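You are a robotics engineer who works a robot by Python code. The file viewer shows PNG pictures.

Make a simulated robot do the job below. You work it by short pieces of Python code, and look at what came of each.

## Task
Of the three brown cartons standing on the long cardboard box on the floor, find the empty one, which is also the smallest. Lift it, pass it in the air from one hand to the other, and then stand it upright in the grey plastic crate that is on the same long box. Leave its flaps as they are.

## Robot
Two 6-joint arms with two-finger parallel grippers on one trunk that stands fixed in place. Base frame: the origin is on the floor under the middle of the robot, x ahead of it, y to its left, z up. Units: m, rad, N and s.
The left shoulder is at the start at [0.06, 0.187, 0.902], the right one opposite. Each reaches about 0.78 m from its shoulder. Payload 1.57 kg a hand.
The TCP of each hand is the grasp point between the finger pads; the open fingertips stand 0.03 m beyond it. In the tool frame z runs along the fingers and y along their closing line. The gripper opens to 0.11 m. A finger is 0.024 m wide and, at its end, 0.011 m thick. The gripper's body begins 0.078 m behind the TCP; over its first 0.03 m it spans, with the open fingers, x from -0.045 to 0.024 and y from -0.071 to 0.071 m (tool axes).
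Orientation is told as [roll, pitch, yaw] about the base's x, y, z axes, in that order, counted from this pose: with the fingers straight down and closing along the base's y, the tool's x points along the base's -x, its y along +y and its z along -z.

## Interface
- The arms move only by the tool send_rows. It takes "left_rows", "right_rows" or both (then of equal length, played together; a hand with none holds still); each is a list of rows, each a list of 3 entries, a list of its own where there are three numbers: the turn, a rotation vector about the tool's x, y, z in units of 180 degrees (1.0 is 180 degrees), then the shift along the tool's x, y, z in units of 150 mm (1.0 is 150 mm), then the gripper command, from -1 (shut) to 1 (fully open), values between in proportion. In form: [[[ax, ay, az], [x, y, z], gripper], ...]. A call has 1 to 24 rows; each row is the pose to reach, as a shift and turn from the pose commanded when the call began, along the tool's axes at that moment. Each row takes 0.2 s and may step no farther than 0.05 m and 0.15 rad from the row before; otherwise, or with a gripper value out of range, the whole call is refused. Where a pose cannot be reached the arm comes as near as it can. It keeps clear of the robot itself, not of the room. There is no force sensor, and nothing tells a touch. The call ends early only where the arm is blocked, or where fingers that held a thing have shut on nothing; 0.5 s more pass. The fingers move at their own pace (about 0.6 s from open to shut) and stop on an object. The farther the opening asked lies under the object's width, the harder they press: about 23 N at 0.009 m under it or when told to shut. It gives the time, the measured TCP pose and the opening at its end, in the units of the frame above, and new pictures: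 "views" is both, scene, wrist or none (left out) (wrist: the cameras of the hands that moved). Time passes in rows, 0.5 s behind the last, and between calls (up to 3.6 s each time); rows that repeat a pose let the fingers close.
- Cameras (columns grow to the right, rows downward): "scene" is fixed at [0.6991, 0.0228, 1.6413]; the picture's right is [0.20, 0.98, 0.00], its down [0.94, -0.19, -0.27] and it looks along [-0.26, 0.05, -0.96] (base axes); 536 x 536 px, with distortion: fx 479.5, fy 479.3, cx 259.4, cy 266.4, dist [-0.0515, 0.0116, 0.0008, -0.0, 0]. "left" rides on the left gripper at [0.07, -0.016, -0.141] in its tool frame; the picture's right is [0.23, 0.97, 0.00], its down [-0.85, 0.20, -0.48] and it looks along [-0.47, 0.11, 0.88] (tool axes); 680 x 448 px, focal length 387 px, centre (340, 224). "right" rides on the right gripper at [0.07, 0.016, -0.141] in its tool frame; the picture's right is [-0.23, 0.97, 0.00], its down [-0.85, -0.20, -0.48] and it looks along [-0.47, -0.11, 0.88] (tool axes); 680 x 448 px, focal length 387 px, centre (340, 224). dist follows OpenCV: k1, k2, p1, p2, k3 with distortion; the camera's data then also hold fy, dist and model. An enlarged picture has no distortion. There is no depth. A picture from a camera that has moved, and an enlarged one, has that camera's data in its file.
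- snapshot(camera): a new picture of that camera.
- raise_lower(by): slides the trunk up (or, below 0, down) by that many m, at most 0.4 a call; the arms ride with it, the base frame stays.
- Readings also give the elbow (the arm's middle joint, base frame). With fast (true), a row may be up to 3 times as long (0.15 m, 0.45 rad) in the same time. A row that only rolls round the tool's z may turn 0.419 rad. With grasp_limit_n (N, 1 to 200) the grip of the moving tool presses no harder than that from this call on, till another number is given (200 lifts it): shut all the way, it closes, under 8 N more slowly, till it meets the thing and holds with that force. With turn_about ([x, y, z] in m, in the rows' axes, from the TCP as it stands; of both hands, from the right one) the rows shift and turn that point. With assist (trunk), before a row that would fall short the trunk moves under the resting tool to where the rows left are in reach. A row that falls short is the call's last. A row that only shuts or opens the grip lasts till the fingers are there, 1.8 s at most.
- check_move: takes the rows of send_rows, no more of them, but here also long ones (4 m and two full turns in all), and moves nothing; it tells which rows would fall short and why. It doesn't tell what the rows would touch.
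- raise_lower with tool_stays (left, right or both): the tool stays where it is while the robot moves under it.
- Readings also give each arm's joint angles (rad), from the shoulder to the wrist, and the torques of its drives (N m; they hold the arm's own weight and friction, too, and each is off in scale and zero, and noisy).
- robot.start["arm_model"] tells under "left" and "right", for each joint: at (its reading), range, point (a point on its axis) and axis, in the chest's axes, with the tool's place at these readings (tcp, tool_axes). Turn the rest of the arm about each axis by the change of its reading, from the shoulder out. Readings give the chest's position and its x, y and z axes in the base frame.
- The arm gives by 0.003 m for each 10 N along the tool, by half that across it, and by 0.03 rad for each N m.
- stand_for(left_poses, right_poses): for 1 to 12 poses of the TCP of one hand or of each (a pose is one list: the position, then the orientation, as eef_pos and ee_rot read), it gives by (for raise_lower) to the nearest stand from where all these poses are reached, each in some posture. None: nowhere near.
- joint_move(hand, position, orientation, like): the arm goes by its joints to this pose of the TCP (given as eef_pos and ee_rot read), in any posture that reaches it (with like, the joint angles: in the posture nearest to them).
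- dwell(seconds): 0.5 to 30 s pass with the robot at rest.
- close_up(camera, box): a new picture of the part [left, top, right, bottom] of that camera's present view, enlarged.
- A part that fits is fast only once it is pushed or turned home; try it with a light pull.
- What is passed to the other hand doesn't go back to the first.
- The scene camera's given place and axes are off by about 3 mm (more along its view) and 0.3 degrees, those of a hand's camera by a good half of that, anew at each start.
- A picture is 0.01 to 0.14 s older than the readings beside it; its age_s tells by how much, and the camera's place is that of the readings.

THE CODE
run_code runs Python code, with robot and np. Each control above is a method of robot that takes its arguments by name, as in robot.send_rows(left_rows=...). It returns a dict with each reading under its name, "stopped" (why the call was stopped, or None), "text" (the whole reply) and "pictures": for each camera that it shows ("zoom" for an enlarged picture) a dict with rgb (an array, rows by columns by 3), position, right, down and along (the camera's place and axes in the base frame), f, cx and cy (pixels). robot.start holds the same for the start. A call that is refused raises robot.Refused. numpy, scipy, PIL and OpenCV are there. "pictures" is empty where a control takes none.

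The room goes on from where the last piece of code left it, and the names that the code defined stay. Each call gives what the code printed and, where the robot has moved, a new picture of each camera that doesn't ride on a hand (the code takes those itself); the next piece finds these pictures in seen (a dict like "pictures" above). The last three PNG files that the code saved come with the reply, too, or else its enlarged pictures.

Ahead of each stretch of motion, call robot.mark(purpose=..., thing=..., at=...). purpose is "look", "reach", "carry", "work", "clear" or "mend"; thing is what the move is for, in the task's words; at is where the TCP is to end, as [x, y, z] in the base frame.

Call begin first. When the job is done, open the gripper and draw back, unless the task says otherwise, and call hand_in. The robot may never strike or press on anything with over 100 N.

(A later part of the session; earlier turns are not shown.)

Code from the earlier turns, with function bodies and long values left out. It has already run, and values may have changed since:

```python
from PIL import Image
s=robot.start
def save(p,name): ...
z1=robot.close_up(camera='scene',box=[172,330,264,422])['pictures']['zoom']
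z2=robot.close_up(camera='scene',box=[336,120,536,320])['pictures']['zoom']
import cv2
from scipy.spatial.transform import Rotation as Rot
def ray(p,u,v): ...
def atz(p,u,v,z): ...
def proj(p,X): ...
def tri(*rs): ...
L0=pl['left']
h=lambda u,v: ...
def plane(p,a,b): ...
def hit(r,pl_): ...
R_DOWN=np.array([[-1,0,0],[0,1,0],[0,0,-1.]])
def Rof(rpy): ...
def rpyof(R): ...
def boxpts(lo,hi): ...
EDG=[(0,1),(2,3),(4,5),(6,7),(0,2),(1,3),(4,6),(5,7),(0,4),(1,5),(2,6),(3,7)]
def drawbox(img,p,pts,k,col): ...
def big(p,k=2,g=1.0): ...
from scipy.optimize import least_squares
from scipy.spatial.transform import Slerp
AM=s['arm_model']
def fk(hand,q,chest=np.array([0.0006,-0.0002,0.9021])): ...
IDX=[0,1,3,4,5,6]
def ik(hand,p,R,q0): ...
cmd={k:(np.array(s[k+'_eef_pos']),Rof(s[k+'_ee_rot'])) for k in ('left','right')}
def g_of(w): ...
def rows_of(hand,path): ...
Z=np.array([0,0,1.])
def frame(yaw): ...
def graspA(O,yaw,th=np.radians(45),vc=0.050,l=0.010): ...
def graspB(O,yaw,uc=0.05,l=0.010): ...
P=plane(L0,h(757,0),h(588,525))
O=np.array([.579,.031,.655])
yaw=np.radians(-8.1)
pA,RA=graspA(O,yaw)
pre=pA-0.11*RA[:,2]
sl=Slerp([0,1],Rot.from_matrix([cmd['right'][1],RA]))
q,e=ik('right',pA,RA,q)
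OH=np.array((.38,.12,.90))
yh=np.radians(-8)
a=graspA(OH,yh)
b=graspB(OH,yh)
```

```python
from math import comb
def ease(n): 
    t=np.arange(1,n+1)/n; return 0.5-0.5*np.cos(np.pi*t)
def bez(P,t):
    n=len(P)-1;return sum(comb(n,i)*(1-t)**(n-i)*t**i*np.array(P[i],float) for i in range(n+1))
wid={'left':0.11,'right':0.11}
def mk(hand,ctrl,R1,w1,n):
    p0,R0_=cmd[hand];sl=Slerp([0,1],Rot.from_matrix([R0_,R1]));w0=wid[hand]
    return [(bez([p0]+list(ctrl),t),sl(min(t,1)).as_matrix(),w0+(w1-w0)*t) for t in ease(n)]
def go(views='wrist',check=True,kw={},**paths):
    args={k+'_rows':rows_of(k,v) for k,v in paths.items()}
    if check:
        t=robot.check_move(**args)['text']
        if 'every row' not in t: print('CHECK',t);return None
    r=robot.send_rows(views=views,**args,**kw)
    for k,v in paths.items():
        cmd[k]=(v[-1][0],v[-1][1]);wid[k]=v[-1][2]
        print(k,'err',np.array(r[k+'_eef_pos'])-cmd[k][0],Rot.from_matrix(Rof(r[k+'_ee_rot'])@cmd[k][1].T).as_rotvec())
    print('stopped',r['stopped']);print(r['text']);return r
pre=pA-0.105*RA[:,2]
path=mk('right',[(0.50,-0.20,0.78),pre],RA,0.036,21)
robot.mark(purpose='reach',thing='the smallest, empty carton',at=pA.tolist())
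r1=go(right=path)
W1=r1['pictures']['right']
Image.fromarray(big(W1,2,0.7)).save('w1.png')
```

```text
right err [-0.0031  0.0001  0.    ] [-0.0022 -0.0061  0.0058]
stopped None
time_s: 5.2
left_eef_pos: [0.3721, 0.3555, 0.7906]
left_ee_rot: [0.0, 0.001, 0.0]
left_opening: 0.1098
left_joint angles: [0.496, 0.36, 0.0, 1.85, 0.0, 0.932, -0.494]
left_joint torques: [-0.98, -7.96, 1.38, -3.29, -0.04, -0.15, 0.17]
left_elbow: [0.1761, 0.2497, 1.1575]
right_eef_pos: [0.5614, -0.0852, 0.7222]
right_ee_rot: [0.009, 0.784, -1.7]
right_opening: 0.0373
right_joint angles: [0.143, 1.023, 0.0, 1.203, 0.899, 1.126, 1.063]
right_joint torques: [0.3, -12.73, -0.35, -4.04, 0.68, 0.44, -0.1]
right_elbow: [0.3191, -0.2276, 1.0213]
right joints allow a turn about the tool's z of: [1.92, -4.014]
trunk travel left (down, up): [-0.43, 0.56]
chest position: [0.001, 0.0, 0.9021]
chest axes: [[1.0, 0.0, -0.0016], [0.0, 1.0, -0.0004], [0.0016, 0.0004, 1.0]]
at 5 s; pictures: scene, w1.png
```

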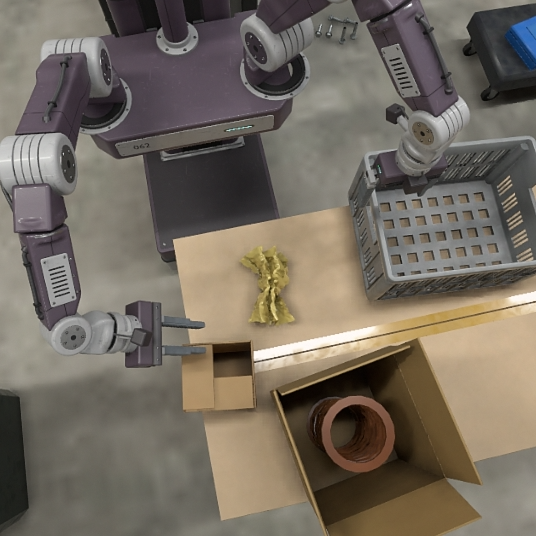

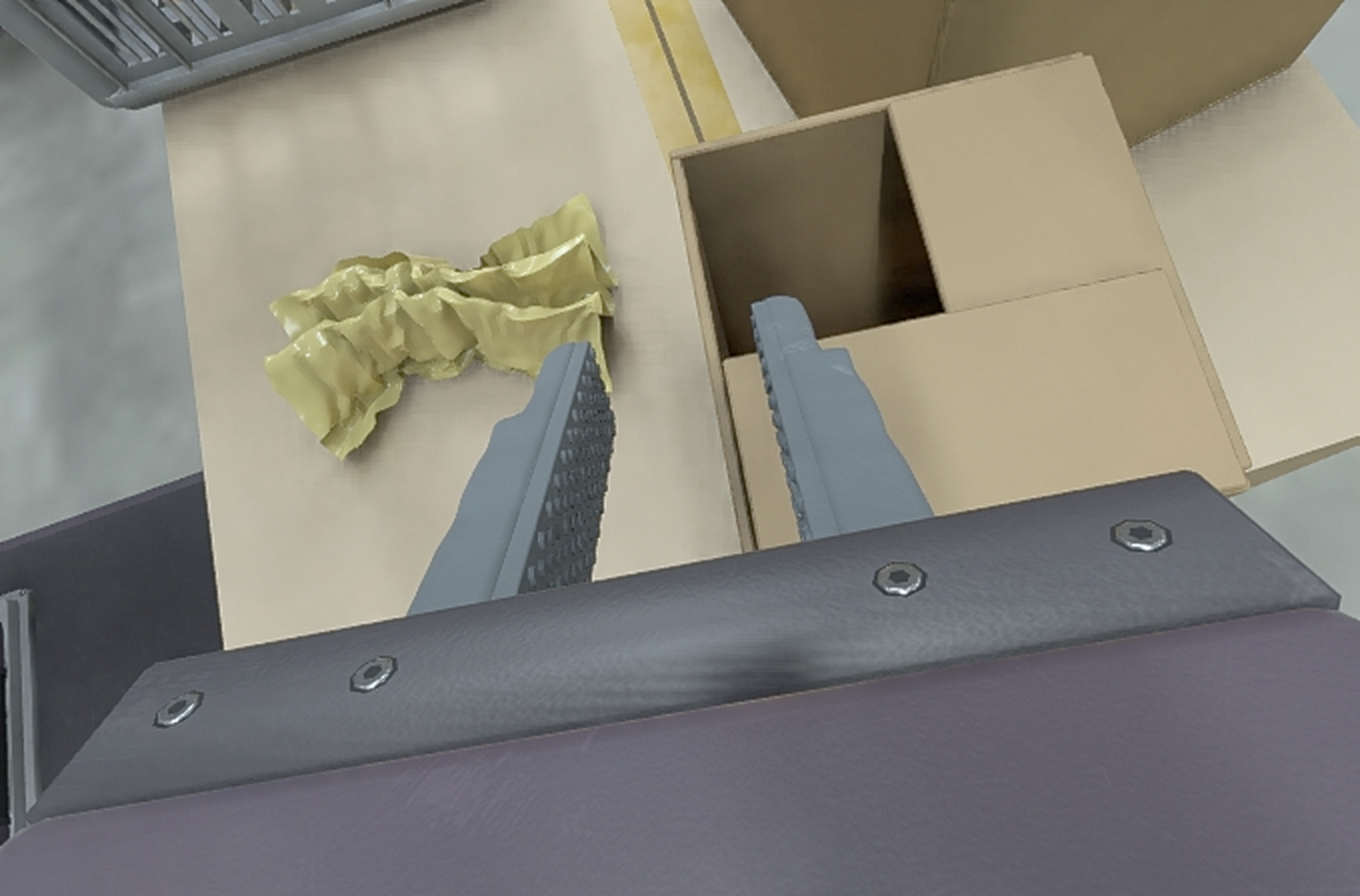

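```python
rs=robot.close_up(camera='right',box=[310,10,640,227]);W1z=rs['pictures']['zoom']
print(rs['text'])
print(W1['position'],W1z['position'],W1['along'],W1z['along'])
Image.fromarray(big(W1z,2,0.6)).save('w1z.png')
for n,a,b in [('open corner',(670,152),(932,116)),('far +y corner',(1081,53),(975,903)),('far flap corner',(888,107),(929,525)),('side flap near',(723,360),(473,170)),('side flap far',(1163,268),(499,903))]:
    print(n,tri(ray(W1,*h(*a)),ray(z1,*h(*b))))
```

```text
2.06 times; it has an f, cx and cy of its own
[ 0.5693 -0.1392  0.8725] [ 0.5693 -0.1392  0.8725] [-0.0627  0.3004 -0.9518] [-0.0627  0.3004 -0.9518]
open corner (array([0.5806, 0.0318, 0.6508]), [np.float64(0.0014985102480775327), np.float64(0.0014985102480773458)])
far +y corner (array([0.7134, 0.0119, 0.6529]), [np.float64(0.001154251707337033), np.float64(0.0011542517073371038)])
far flap corner (array([0.6506, 0.0166, 0.6548]), [np.float64(0.0018343577165367442), np.float64(0.0018343577165367022)])
side flap near (array([ 0.5742, -0.0496,  0.6588]), [np.float64(0.0012026720743928724), np.float64(0.0012026720743929643)])
side flap far (array([ 0.6969, -0.0676,  0.6619]), [np.float64(0.0013867569500126313), np.float64(0.0013867569500126355)])
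at 5 s; pictures: w1z.png
```

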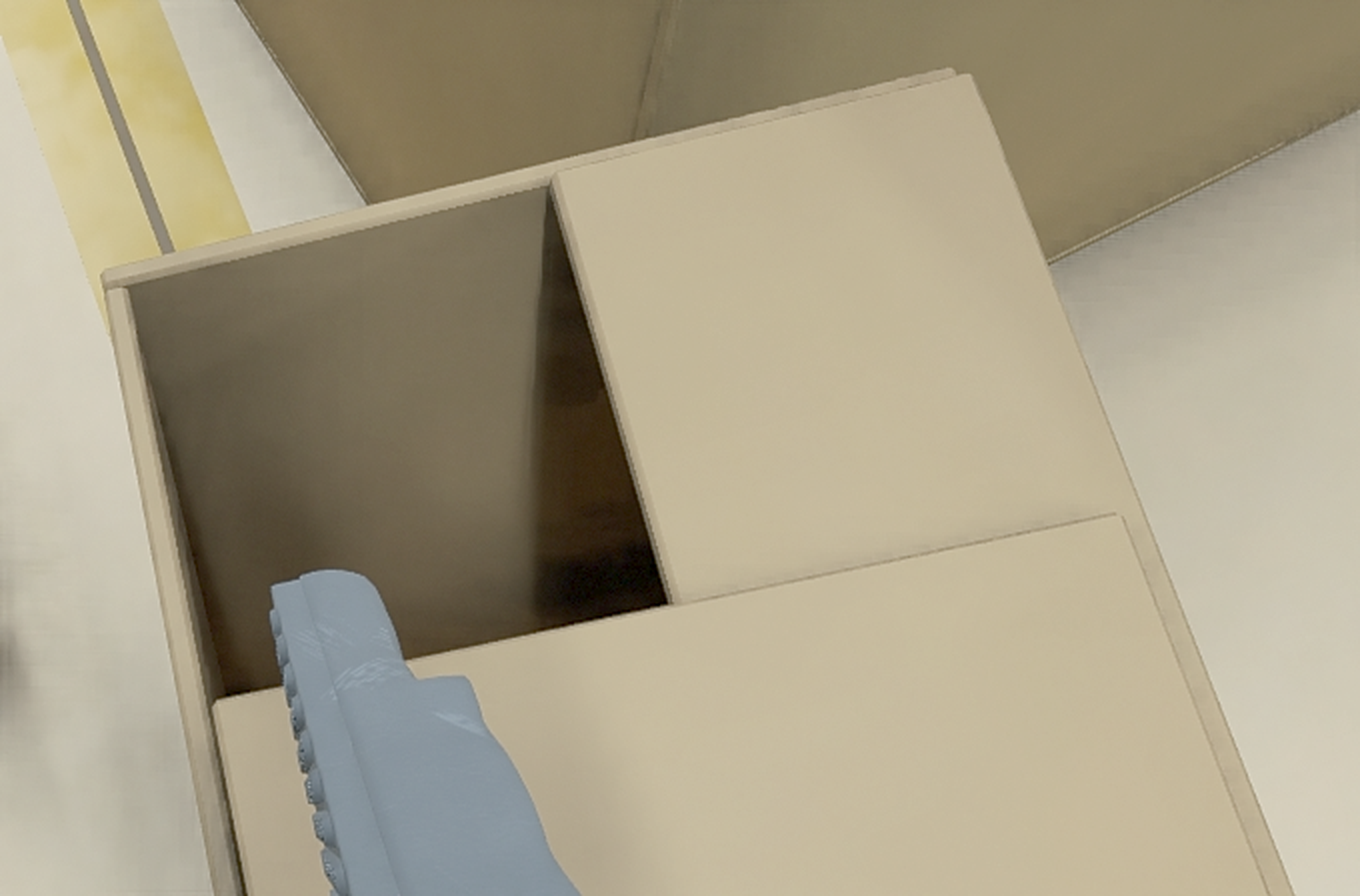

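```python
zt=0.652
c0=atz(W1z,*h(101,269),zt);c1=atz(W1z,*h(953,67),zt);c2=atz(W1z,*h(216,895),zt)
print(c0,c1,c2,np.degrees(np.arctan2(*(c1-c0)[[1,0]])),np.degrees(np.arctan2(*(c2-c0)[[1,0]]))+90)
print('flap',atz(W1z,*h(214,701),.659),atz(W1z,*h(555,175),.655))
O=c0.copy();yaw=np.radians(-8.3)
pA,RA=graspA(O,yaw,vc=0.048,l=0.009)
img=big(W1z,2,0.6)
for lo,hi in [((-.012,.018,-.03),(.012,.029,.03)),((-.012,-.029,-.03),(.012,-.018,.03))]:
    drawbox(img,W1z,boxpts(lo,hi)@RA.T+pA,2,(0,255,0))
    drawbox(img,W1z,boxpts(lo,hi)@Rof(r1['right_ee_rot']).T+r1['right_eef_pos'],2,(255,0,0))
Image.fromarray(img).save('ov.png')
print(pA,Rof(r1['right_ee_rot']).T@(pA-r1['right_eef_pos']))
```

```text
[0.5819 0.0311 0.652 ] [0.7154 0.0117 0.652 ] [ 0.5669 -0.0758  0.652 ] -8.247796897757446 -8.032967915784141
flap [ 0.5756 -0.0502  0.659 ] [0.6529 0.016  0.655 ]
[ 0.5779 -0.0104  0.6456] [-0.      0.0058  0.1082]
at 5 s; pictures: ov.png
```

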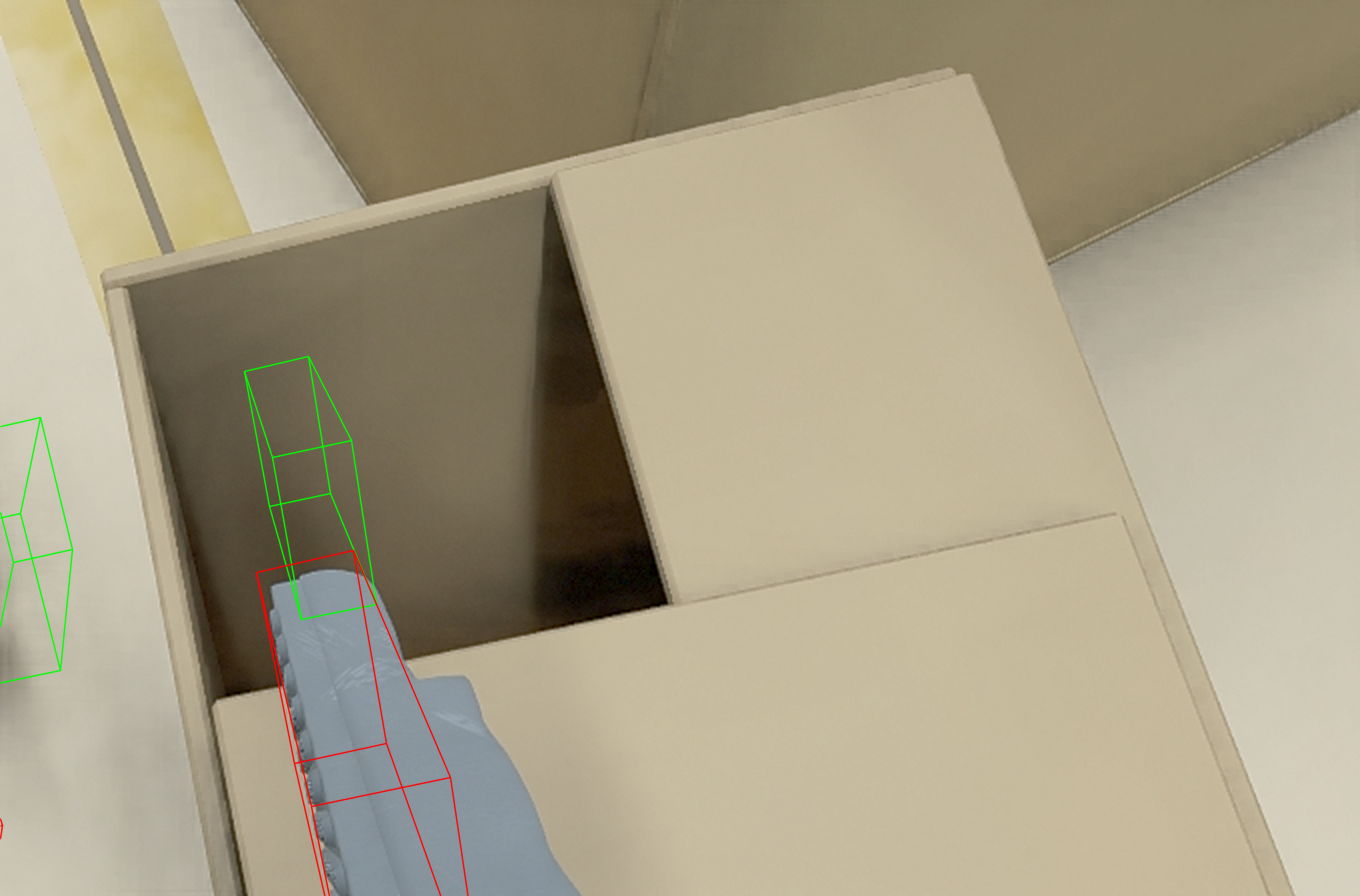

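```python
cmd['right']=(np.array(r1['right_eef_pos'])+[0.0007,0,0],cmd['right'][1])
path=mk('right',[pA-0.06*RA[:,2]+0.004*RA[:,0],pA],RA,0.026,8)
r2=go(right=path)
W2=r2['pictures']['right']
Image.fromarray(big(W2,2,0.7)).save('w2.png')
zz=robot.close_up(camera='scene',box=[172,320,272,420])['pictures']['zoom'];Image.fromarray(big(zz,2,0.7)).save('s2.png')
```

```text
right err [ 0.0006 -0.0004  0.0013] [ 0.001  -0.0044  0.0014]
stopped None
time_s: 7.2
left_eef_pos: [0.3719, 0.3566, 0.7911]
left_ee_rot: [0.0, 0.001, 0.0]
left_opening: 0.1098
left_joint angles: [0.496, 0.36, 0.0, 1.85, 0.0, 0.932, -0.496]
left_joint torques: [-0.75, -7.82, 1.59, -3.38, -0.05, -0.11, 0.21]
left_elbow: [0.1761, 0.2497, 1.1575]
right_eef_pos: [0.5785, -0.0108, 0.6469]
right_ee_rot: [0.006, 0.787, -1.71]
right_opening: 0.0272
right_joint angles: [-0.01, 1.25, 0.0, 1.051, 1.0, 0.983, 1.077]
right_joint torques: [0.16, -13.37, -0.32, -4.26, 0.69, 0.46, -0.17]
right_elbow: [0.3441, -0.1836, 0.9607]
right joints allow a turn about the tool's z of: [1.92, -4.014]
trunk travel left (down, up): [-0.43, 0.56]
chest position: [0.0011, 0.0002, 0.9021]
chest axes: [[1.0, 0.0, -0.0017], [0.0, 1.0, -0.0005], [0.0017, 0.0005, 1.0]]
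at 7 s; pictures: scene, w2.png, s2.png
```

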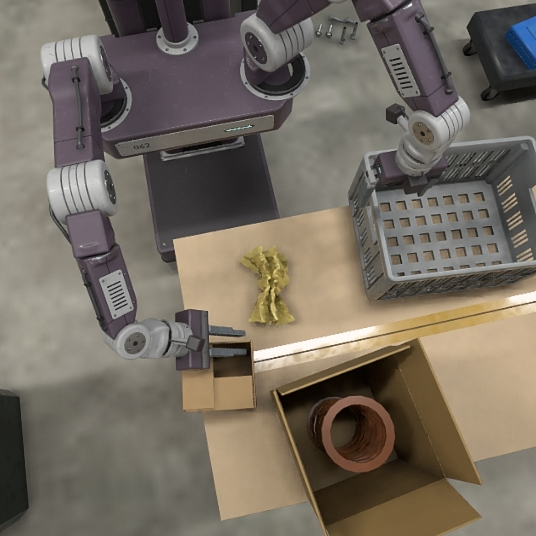

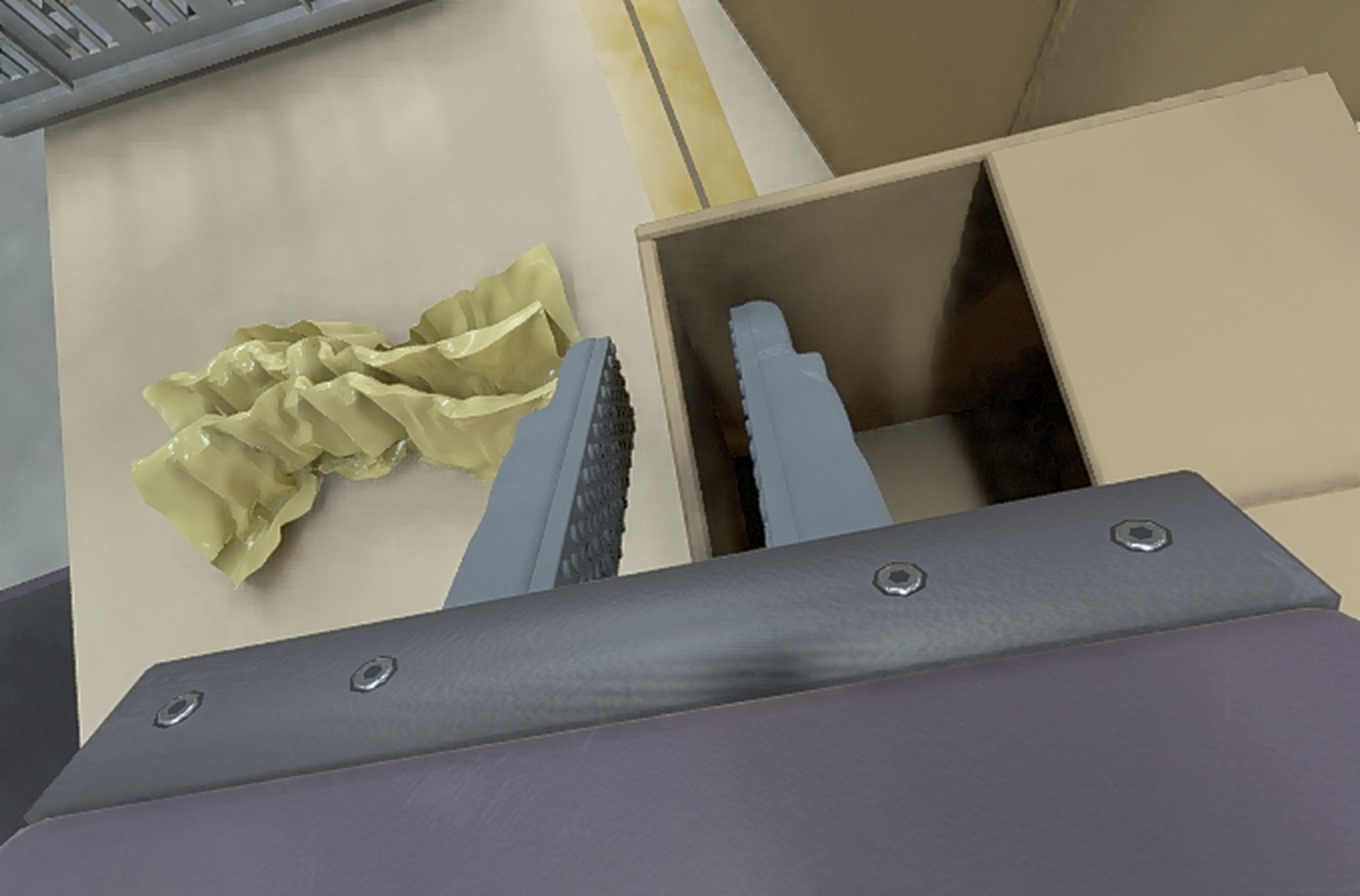

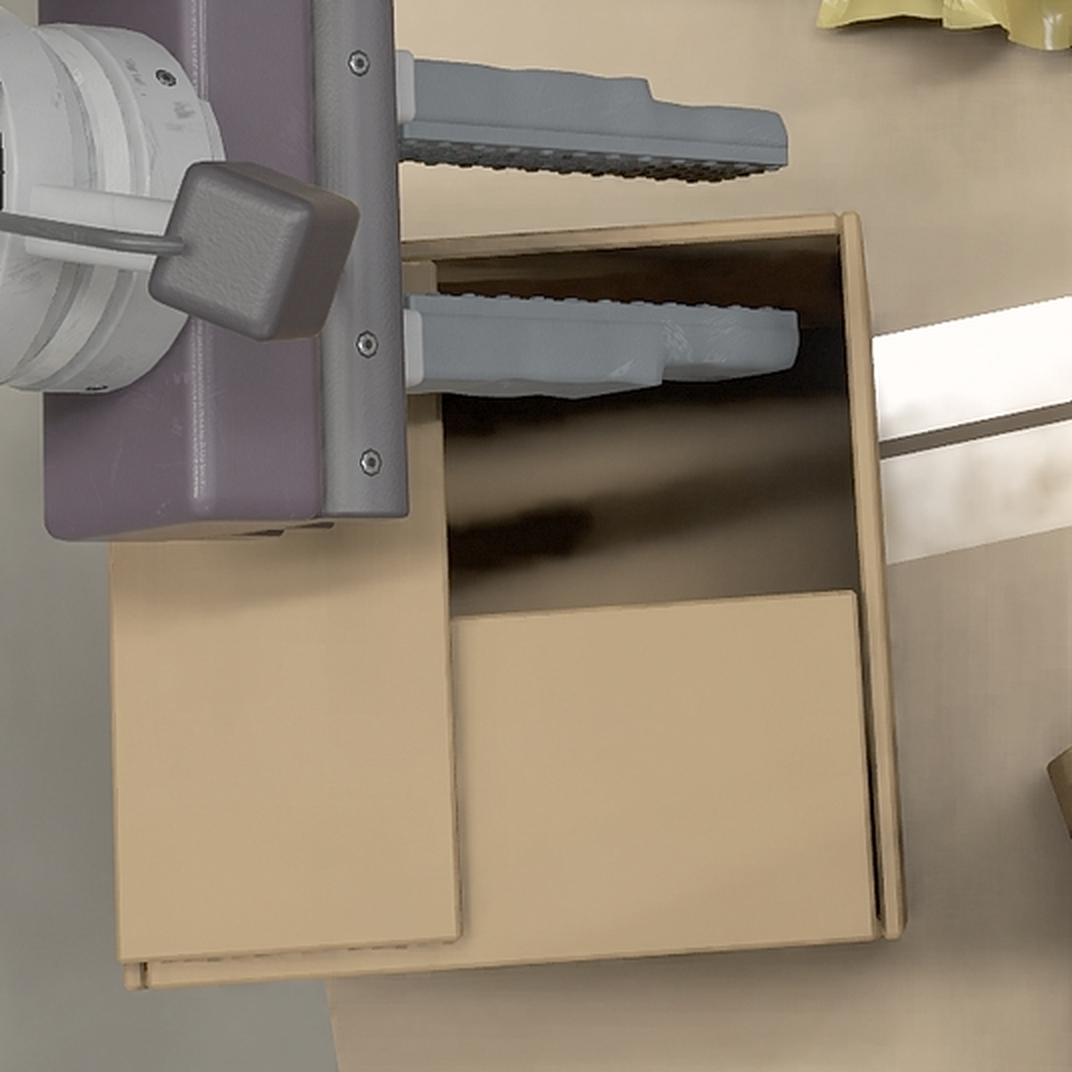

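```python
print(tri(ray(W1z,*h(101,269)),ray(W2,*h(636,227))),tri(ray(z1,*h(932,116)),ray(W2,*h(636,227))),atz(W2,*h(636,227),.652),atz(W2,*h(1305,67),.652))
r3=go(right=[(pA,RA,0.0)],check=False)
W3=r3['pictures']['right']
Image.fromarray(big(W3,2,0.7)).save('w3.png')
```

```text
(array([0.5828, 0.0364, 0.6443]), [np.float64(0.0006738825529561287), np.float64(0.0006738825529562546)]) (array([0.5813, 0.0318, 0.6511]), [np.float64(0.0021778762731022587), np.float64(0.00217787627310247)]) [0.5835 0.0307 0.652 ] [0.7178 0.0117 0.652 ]
right err [ 0.0003 -0.0008  0.0013] [ 0.0012 -0.003   0.0008]
stopped None
time_s: 7.8
left_eef_pos: [0.3721, 0.3566, 0.791]
left_ee_rot: [0.0, 0.001, 0.0]
left_opening: 0.1098
left_joint angles: [0.496, 0.36, 0.0, 1.85, 0.0, 0.932, -0.496]
left_joint torques: [-0.81, -8.18, 1.79, -3.01, -0.06, -0.1, 0.21]
left_elbow: [0.1761, 0.2497, 1.1575]
right_eef_pos: [0.5782, -0.0112, 0.6469]
right_ee_rot: [0.004, 0.787, -1.712]
right_opening: 0.0036
right_joint angles: [-0.01, 1.248, 0.0, 1.051, 0.997, 0.984, 1.079]
right_joint torques: [0.31, -13.51, -0.61, -4.17, 0.59, 0.62, -0.15]
right_elbow: [0.3441, -0.1836, 0.9607]
right joints allow a turn about the tool's z of: [1.92, -4.014]
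trunk travel left (down, up): [-0.43, 0.56]
chest position: [0.0006, 0.0017, 0.9021]
chest axes: [[1.0, 0.0, -0.0018], [0.0, 1.0, -0.0006], [0.0018, 0.0006, 1.0]]
at 8 s; pictures: scene, w3.png
```

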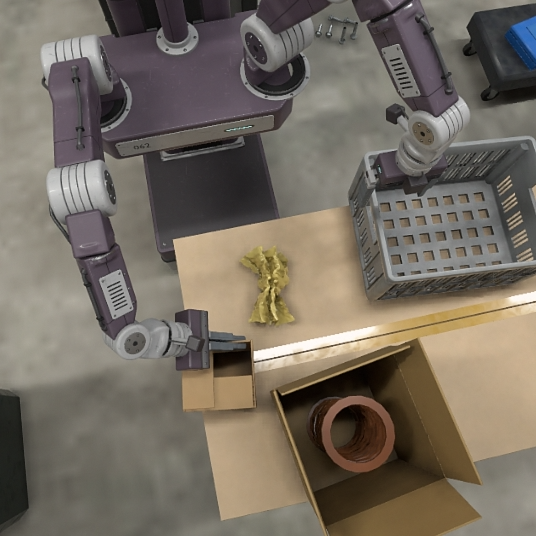

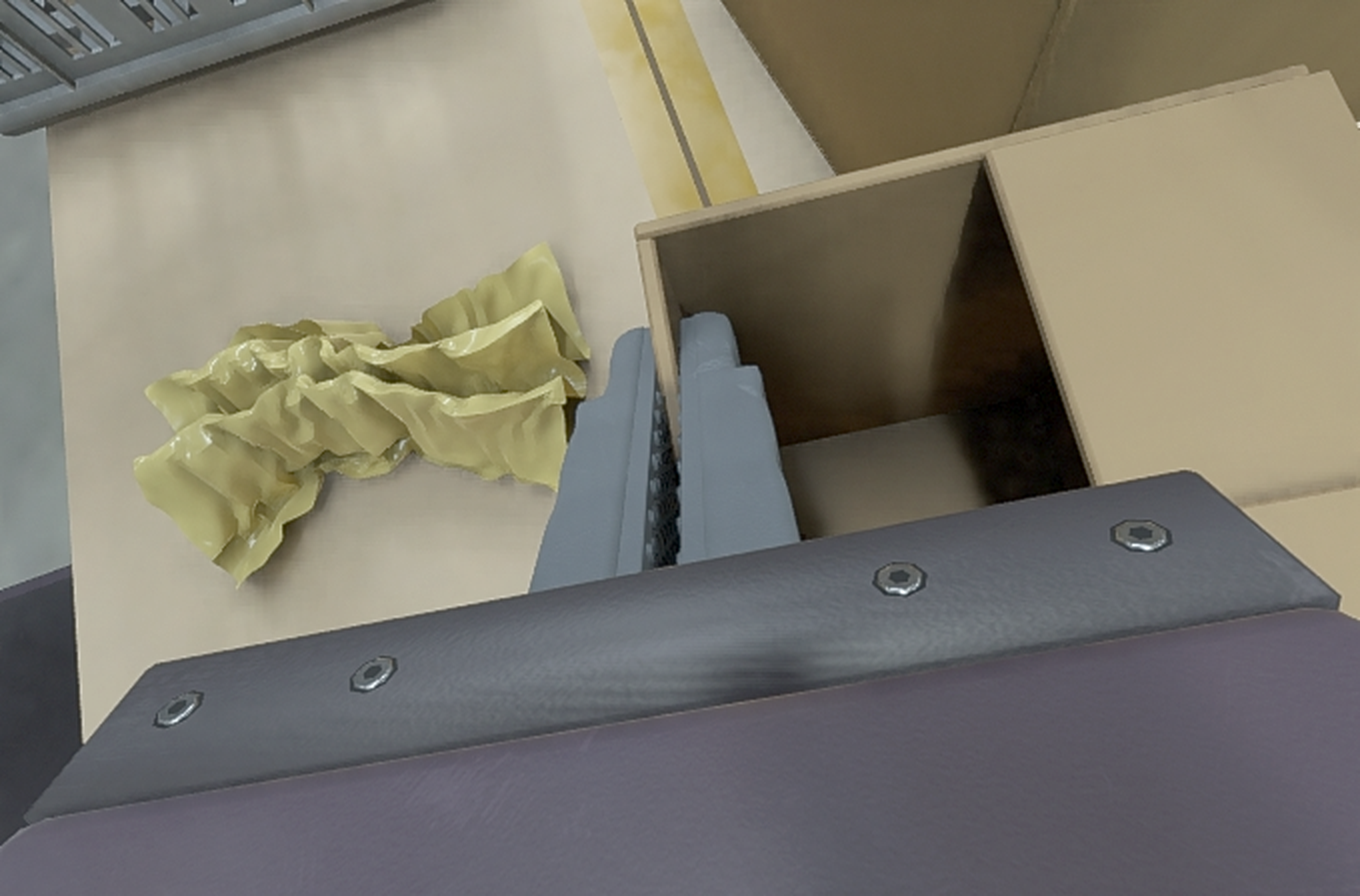

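```python
O=np.array([0.5825,0.031,0.652])
def Cframe(yaw):
    u,v=frame(yaw);return np.c_[u,v,-Z]   # carton axes: u, v, down
DIM=np.array([0.135,0.146,0.189])
# carton pose in right tool
C0=Cframe(yaw);relA=(RA.T@(O-np.array(r3['right_eef_pos'])),RA.T@C0)
def tool_for(rel,Oc,C): 
    R=C@rel[1].T;return Oc-R@rel[0],R
def carton(rel,p,R): return boxpts((0,0,0),DIM)@(R@rel[1]).T+p+R@rel[0]
OH=np.array([0.38,0.11,0.895]);yh=0.0
aH=tool_for(relA,OH,Cframe(yh));bH=graspB(OH,yh)
n=18
pr_=mk('right',[pA+[-0.005,-0.005,0.13],aH[0]+[0.05,-0.07,-0.01],aH[0]],aH[1],0.0,n)
preB=bH[0]+[0,0,0.08]
pl_=mk('left',[(0.375,0.35,0.90),preB+[-0.01,0.11,0.01],preB],bH[1],0.03,n)
qr=r3['right_joint angles'];ql=r3['left_joint angles']
for a,b in zip(pr_,pl_):
    qr,e1=ik('right',a[0],a[1],qr);ql,e2=ik('left',b[0],b[1],ql);c=carton(relA,a[0],a[1])
    print(qr.round(2),ql.round(2),round(e1+e2,4),c[5].round(3),b[0].round(3))
# later placing
yp=np.radians(85);u,v=frame(yp);OP=np.array([0.393,0.52,0.474+DIM[2]])-u*DIM[0]/2-v*DIM[1]/2
bP=graspB(OP,yp);print(bP[0],ik('left',*bP,ql),ik('left',bP[0]+[0,0,.27],bP[1],ql))
```

```text
[-0.01  1.25  0.    1.03  0.99  0.99  1.1 ] [ 0.49  0.36  0.    1.84 -0.    0.94 -0.49] 0.0 [0.716 0.012 0.465] [0.372 0.355 0.793]
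[-0.01  1.23  0.    1.05  0.98  1.    1.11] [ 0.49  0.35  0.    1.83 -0.    0.96 -0.49] 0.0 [0.715 0.013 0.473] [0.373 0.354 0.8  ]
[-0.01  1.19  0.    1.07  0.97  1.01  1.12] [ 0.48  0.33  0.    1.8  -0.    1.01 -0.48] 0.0 [0.713 0.013 0.487] [0.373 0.352 0.812]
[-0.01  1.13  0.    1.12  0.96  1.02  1.13] [ 0.47  0.31  0.    1.77 -0.    1.06 -0.47] 0.0 [0.708 0.014 0.506] [0.375 0.348 0.827]
[-0.01  1.06  0.    1.18  0.95  1.04  1.13] [ 0.45  0.29  0.    1.73 -0.    1.12 -0.45] 0.0 [0.701 0.015 0.529] [0.377 0.341 0.846]
[-0.01  0.97  0.    1.26  0.95  1.05  1.14] [ 0.42  0.26  0.    1.69 -0.    1.19 -0.42] 0.0 [0.689 0.018 0.553] [0.381 0.33  0.865]
[-0.02  0.87  0.    1.35  0.94  1.06  1.14] [ 0.37  0.24  0.    1.63 -0.    1.27 -0.37] 0.0 [0.674 0.021 0.579] [0.386 0.314 0.886]
[-0.03  0.77  0.    1.44  0.93  1.06  1.15] [ 0.31  0.23  0.    1.58 -0.    1.34 -0.31] 0.0 [0.654 0.026 0.605] [0.392 0.294 0.905]
[-0.04  0.67  0.    1.54  0.93  1.07  1.15] [ 0.24  0.22  0.    1.51 -0.    1.41 -0.24] 0.0 [0.633 0.033 0.629] [0.398 0.271 0.923]
[-0.06  0.57  0.    1.63  0.93  1.07  1.17] [ 0.17  0.23  0.    1.45 -0.    1.47 -0.17] 0.0 [0.61  0.042 0.65 ] [0.405 0.245 0.937]
[-0.08  0.48  0.    1.7   0.93  1.07  1.18] [ 0.09  0.24  0.    1.38  0.    1.52 -0.09] 0.0 [0.588 0.052 0.668] [0.412 0.218 0.949]
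[-0.11  0.41  0.    1.77  0.93  1.06  1.2 ] [ 0.01  0.26  0.    1.32  0.    1.56 -0.01] 0.0 [0.567 0.063 0.682] [0.417 0.192 0.957]
[-0.14  0.35  0.    1.81  0.93  1.06  1.23] [-0.05  0.28  0.    1.27  0.    1.59  0.05] 0.0 [0.55  0.074 0.692] [0.422 0.168 0.963]
[-0.18  0.31  0.    1.85  0.93  1.04  1.25] [-0.11  0.31  0.    1.23  0.    1.61  0.11] 0.0 [0.537 0.085 0.699] [0.425 0.147 0.965]
[-0.21  0.28  0.    1.87  0.94  1.03  1.26] [-0.15  0.33  0.    1.19  0.    1.62  0.15] 0.0 [0.527 0.095 0.703] [0.428 0.13  0.966]
[-0.23  0.26  0.    1.89  0.94  1.02  1.28] [-0.18  0.34  0.    1.17  0.    1.63  0.18] 0.0 [0.52  0.103 0.705] [0.429 0.118 0.966]
[-0.25  0.26  0.    1.89  0.94  1.01  1.28] [-0.2   0.35  0.    1.16  0.    1.63  0.2 ] 0.0 [0.516 0.108 0.706] [0.43  0.111 0.965]
[-0.25  0.25  0.    1.89  0.94  1.01  1.29] [-0.21  0.35  0.    1.16  0.    1.63  0.21] 0.0 [0.515 0.11  0.706] [0.43  0.108 0.965]
[0.3207 0.5088 0.653 ] (array([ 0.8888,  0.8236,  0.    ,  1.649 , -0.0013,  0.6697,  0.5957]), np.float64(4.679070640995878e-15)) (array([ 0.8883,  0.4832,  0.    ,  1.1183, -0.0007,  1.5409,  0.5952]), np.float64(1.969433154536833e-11))
at 8 s; pictures: none, as the robot has not moved
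```

```python
robot.mark(purpose='carry',thing='the smallest, empty carton',at=aH[0].tolist())
r4=go(right=pr_,left=pl_)
W4=r4['pictures']['right'];L4=r4['pictures']['left']
Image.fromarray(big(W4,2,0.7)).save('w4.png');Image.fromarray(big(L4,2,0.7)).save('l4.png')
S4=robot.close_up(camera='scene',box=[170,130,330,290])['pictures']['zoom'];Image.fromarray(big(S4,2,0.7)).save('s4.png')
```

```text
right err [ 0.0003 -0.0008  0.0007] [-0.0054  0.0028 -0.0014]
left err [-0.0014 -0.0005  0.0008] [ 0.     0.003 -0.003]
stopped None
time_s: 12.7
left_eef_pos: [0.4286, 0.1075, 0.9658]
left_ee_rot: [0.0, 0.003, -0.003]
left_opening: 0.0293
left_joint angles: [-0.213, 0.346, 0.0, 1.161, 0.0, 1.637, 0.209]
left_joint torques: [-1.22, -8.67, 1.7, -3.71, -0.02, -0.16, 0.18]
left_elbow: [0.1833, 0.1633, 1.1582]
right_eef_pos: [0.3821, 0.0668, 0.8906]
right_ee_rot: [-0.004, 0.78, -1.575]
right_opening: 0.0035
right_joint angles: [-0.253, 0.244, 0.0, 1.901, 0.939, 1.007, 1.293]
right_joint torques: [0.3, -8.02, -0.43, -5.29, 0.89, 0.24, -0.26]
right_elbow: [0.1561, -0.1599, 1.1733]
left joints allow a turn about the tool's z of: [3.142, -2.793]
right joints allow a turn about the tool's z of: [1.745, -4.189]
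trunk travel left (down, up): [-0.43, 0.56]
chest position: [0.0019, 0.0007, 0.9015]
chest axes: [[1.0, 0.0, -0.0012], [0.0, 1.0, -0.0001], [0.0012, 0.0001, 1.0]]
at 13 s; pictures: scene, w4.png, l4.png, s4.png
```

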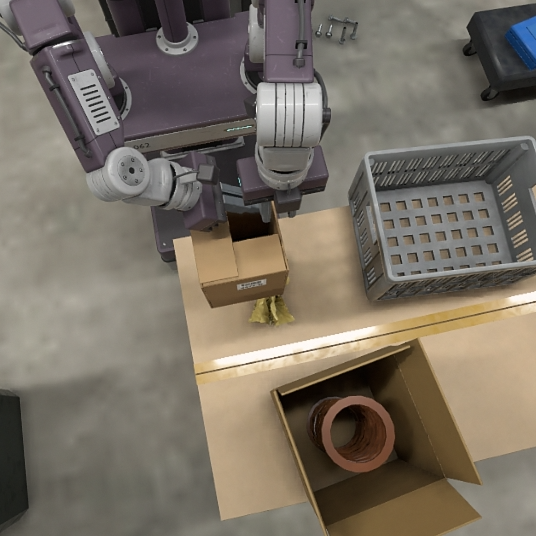

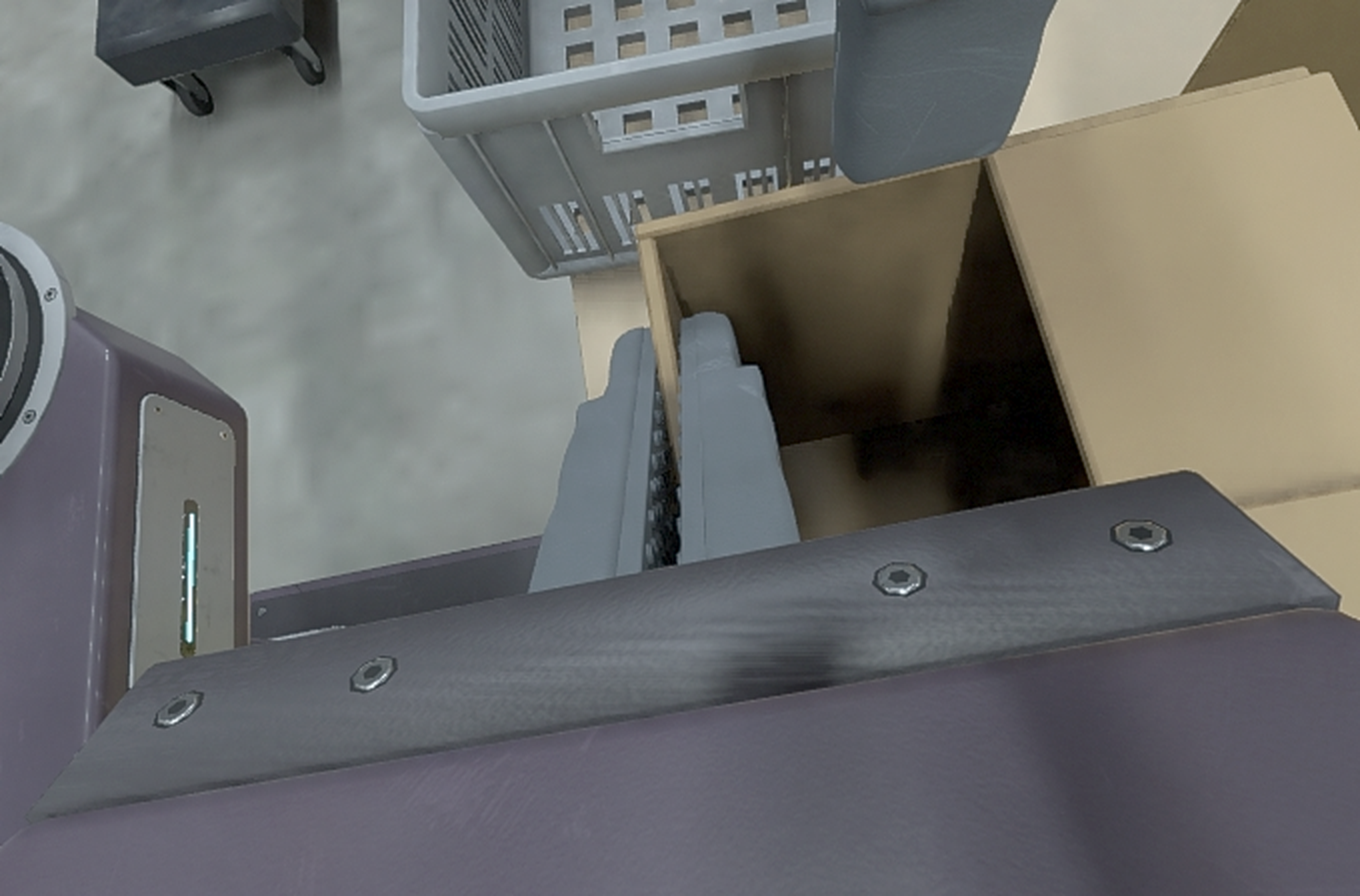

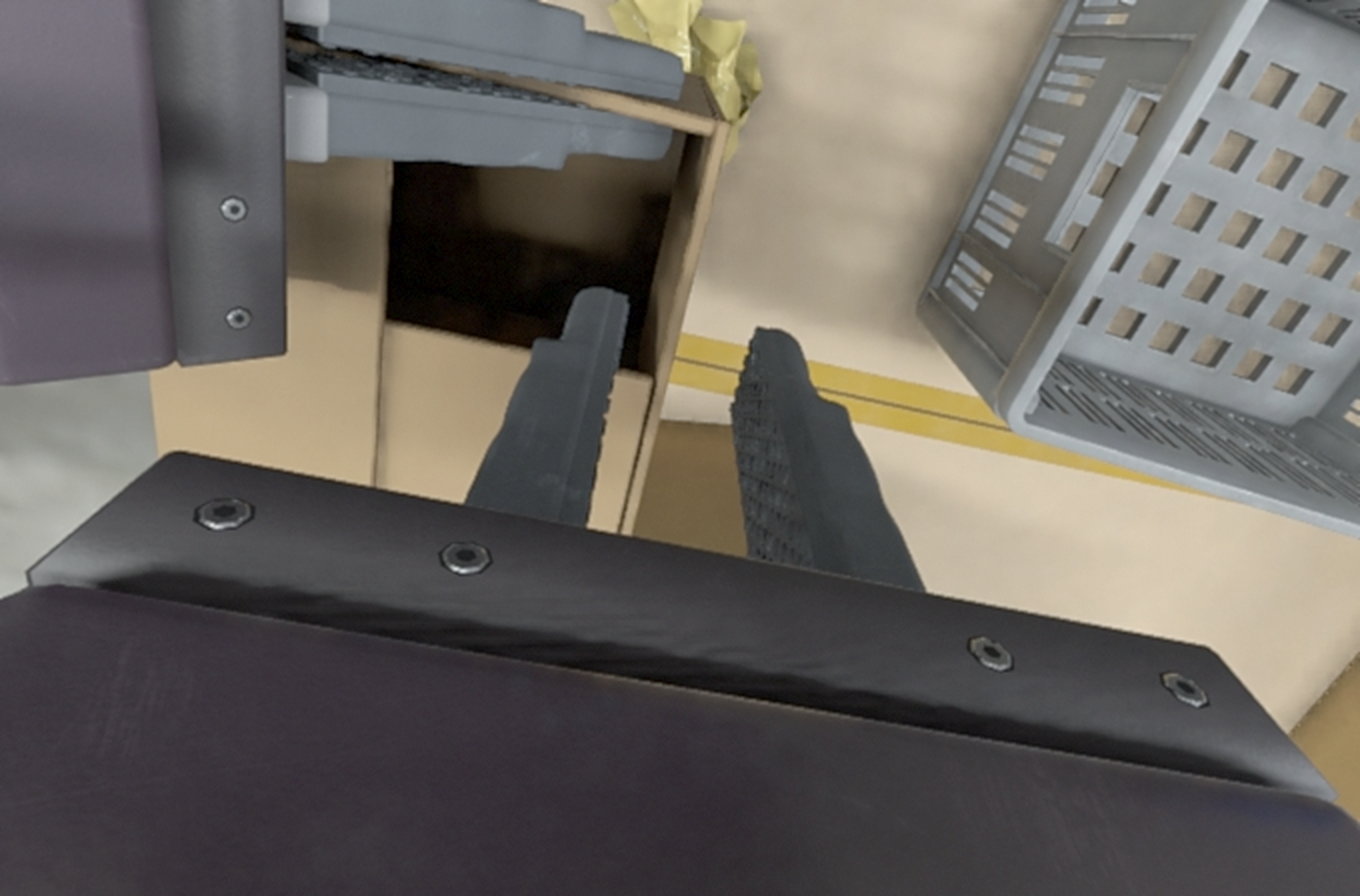

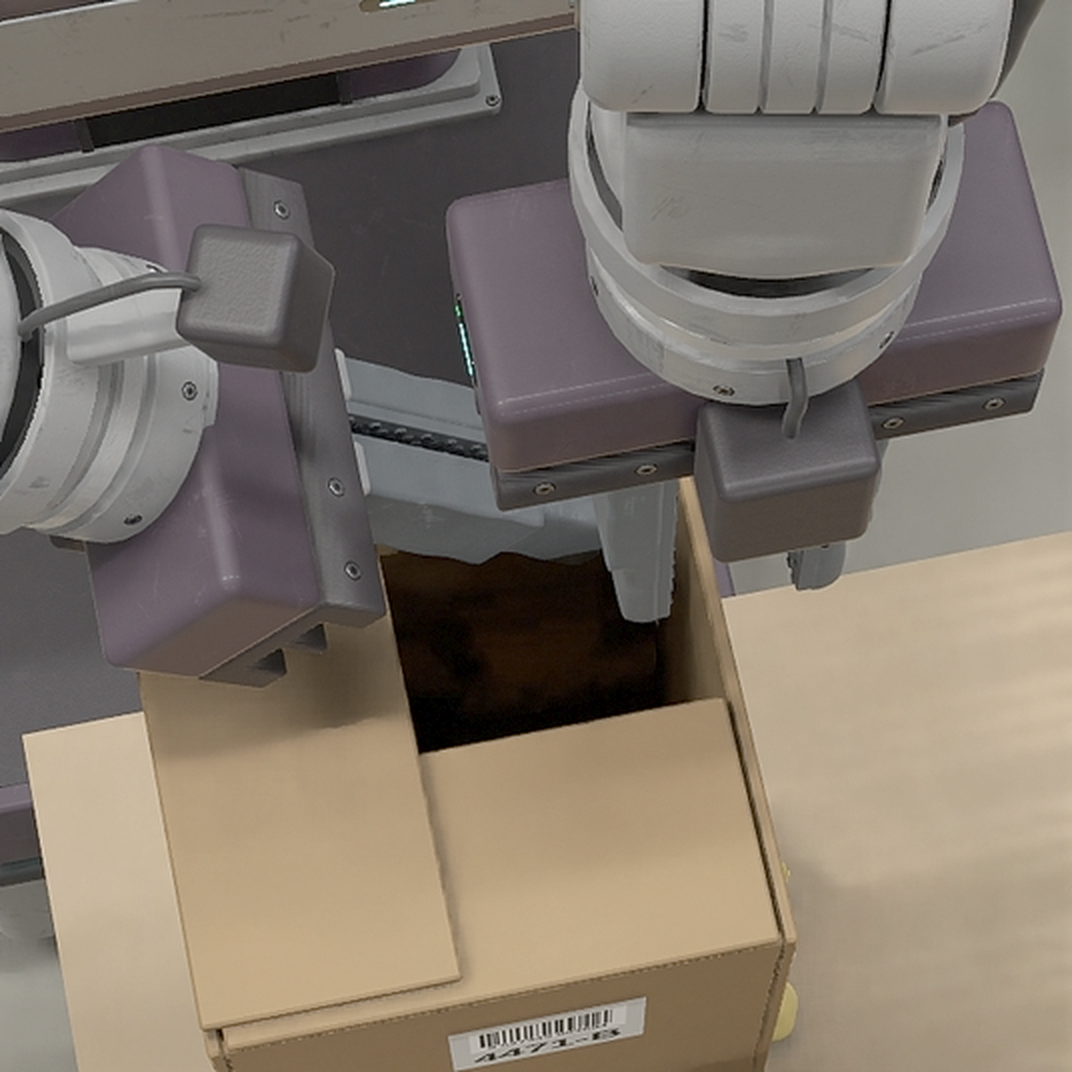

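```python
print('corner',tri(ray(W4,*h(636,226)),ray(L4,*h(731,122))))
print('flap',tri(ray(W4,*h(988,155)),ray(L4,*h(653,378))),tri(ray(S4,*h(724,700)),ray(L4,*h(653,378))))
print('far',tri(ray(W4,*h(1305,67)),ray(S4,*h(796,940))))
for z in (0.892,0.897,0.902):
    print(z,atz(L4,*h(731,122),z),atz(L4,*h(633,533),z),atz(L4,*h(653,378),z+.003))
img=big(L4,2,0.7)
for lo,hi in [((-.012,.0147,-.01),(.012,.030,.03)),((-.012,-.030,-.01),(.012,-.0147,.03))]:
    drawbox(img,L4,boxpts(lo,hi)@bH[1].T+bH[0],2,(0,255,0))
    drawbox(img,L4,boxpts(lo,hi)@Rof(r4['left_ee_rot']).T+r4['left_eef_pos'],2,(255,0,0))
drawbox(img,L4,carton(relA,np.array(r4['right_eef_pos']),Rof(r4['right_ee_rot'])),2,(0,255,255))
Image.fromarray(img).save('ov.png')
S4b=robot.close_up(camera='scene',box=[180,195,305,320])['pictures']['zoom'];img=big(S4b,2,0.7)
drawbox(img,S4b,carton(relA,np.array(r4['right_eef_pos']),Rof(r4['right_ee_rot'])),2,(0,255,255));Image.fromarray(img).save('s4b.png')
```

```text
corner (array([0.3777, 0.1084, 0.896 ]), [np.float64(0.002343998939502755), np.float64(0.002343998939502704)])
flap (array([0.4491, 0.103 , 0.8999]), [np.float64(0.0025868356471877565), np.float64(0.0025868356471878094)]) (array([0.4477, 0.1044, 0.8969]), [np.float64(0.0014813642738187628), np.float64(0.0014813642738187409)])
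far (array([0.5123, 0.1085, 0.8988]), [np.float64(0.0013419866279840702), np.float64(0.0013419866279841116)])
0.892 [0.3758 0.1079 0.892 ] [0.5059 0.1084 0.892 ] [0.4483 0.1031 0.895 ]
0.897 [0.3754 0.1075 0.897 ] [0.5024 0.108  0.897 ] [0.4462 0.1028 0.9   ]
0.902 [0.375  0.1071 0.902 ] [0.499  0.1075 0.902 ] [0.4441 0.1025 0.905 ]
at 13 s; pictures: ov.png, s4b.png
```

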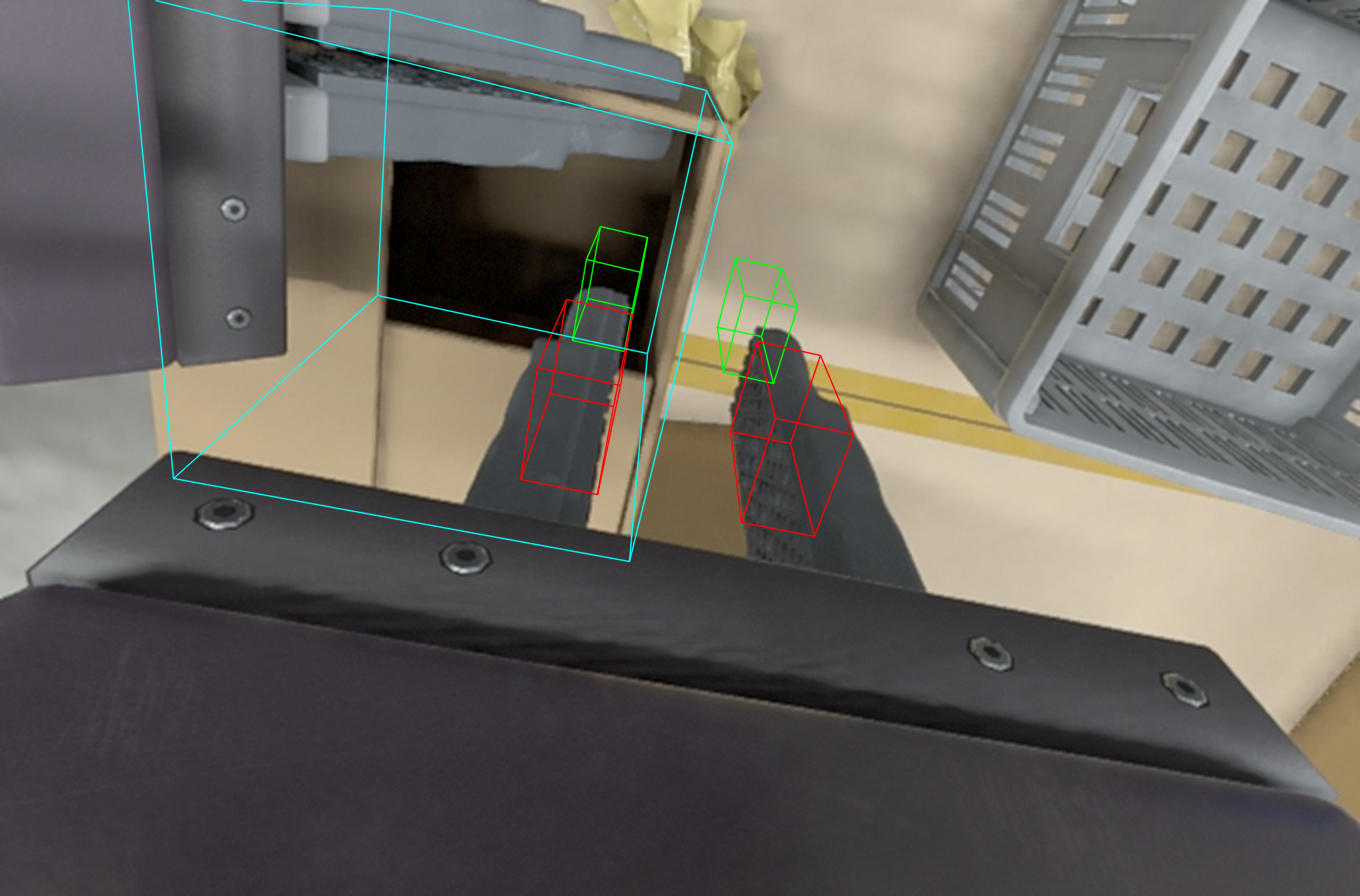

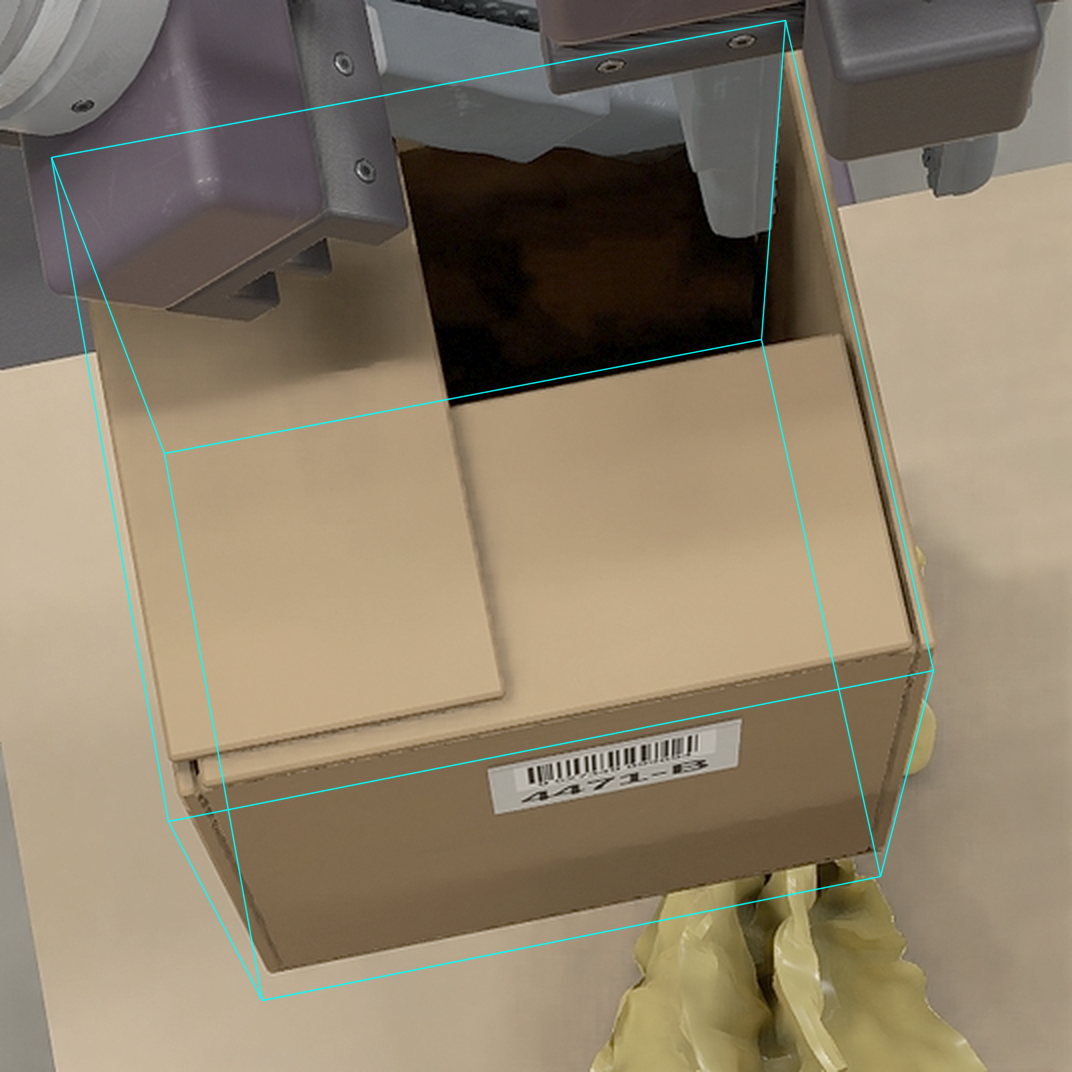

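```python
pB=cmd['left'][0]+np.array([0.0,-0.0007,-0.082]);RB=cmd['left'][1]
robot.mark(purpose='reach',thing='the smallest, empty carton',at=pB.tolist())
r5=go(left=mk('left',[pB],RB,0.022,7))
L5=r5['pictures']['left'];W5=robot.snapshot(camera='right')['pictures']['right']
Image.fromarray(big(W5,2,0.7)).save('w5.png');Image.fromarray(big(L5,2,0.7)).save('l5.png')
```

```text
left err [-0.0018  0.0004  0.0009] [-0.003  0.    -0.006]
stopped None
time_s: 14.4
left_eef_pos: [0.4282, 0.1077, 0.8839]
left_ee_rot: [-0.003, 0.0, -0.006]
left_opening: 0.0231
left_joint angles: [-0.213, 0.332, 0.0, 1.504, 0.002, 1.306, 0.211]
left_joint torques: [-0.78, -8.47, 1.63, -3.72, 0.01, -0.18, 0.13]
left_elbow: [0.1833, 0.1602, 1.1656]
right_eef_pos: [0.3821, 0.0668, 0.8906]
right_ee_rot: [-0.004, 0.78, -1.575]
right_opening: 0.0035
right_joint angles: [-0.253, 0.244, 0.0, 1.901, 0.939, 1.007, 1.293]
right_joint torques: [0.14, -7.93, -0.34, -4.66, 0.95, 0.23, -0.24]
right_elbow: [0.1561, -0.1599, 1.1733]
left joints allow a turn about the tool's z of: [3.142, -2.793]
trunk travel left (down, up): [-0.43, 0.56]
chest position: [0.0019, 0.0007, 0.9015]
chest axes: [[1.0, 0.0, -0.0012], [0.0, 1.0, -0.0001], [0.0012, 0.0001, 1.0]]
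at 14 s; pictures: scene, w5.png, l5.png
```

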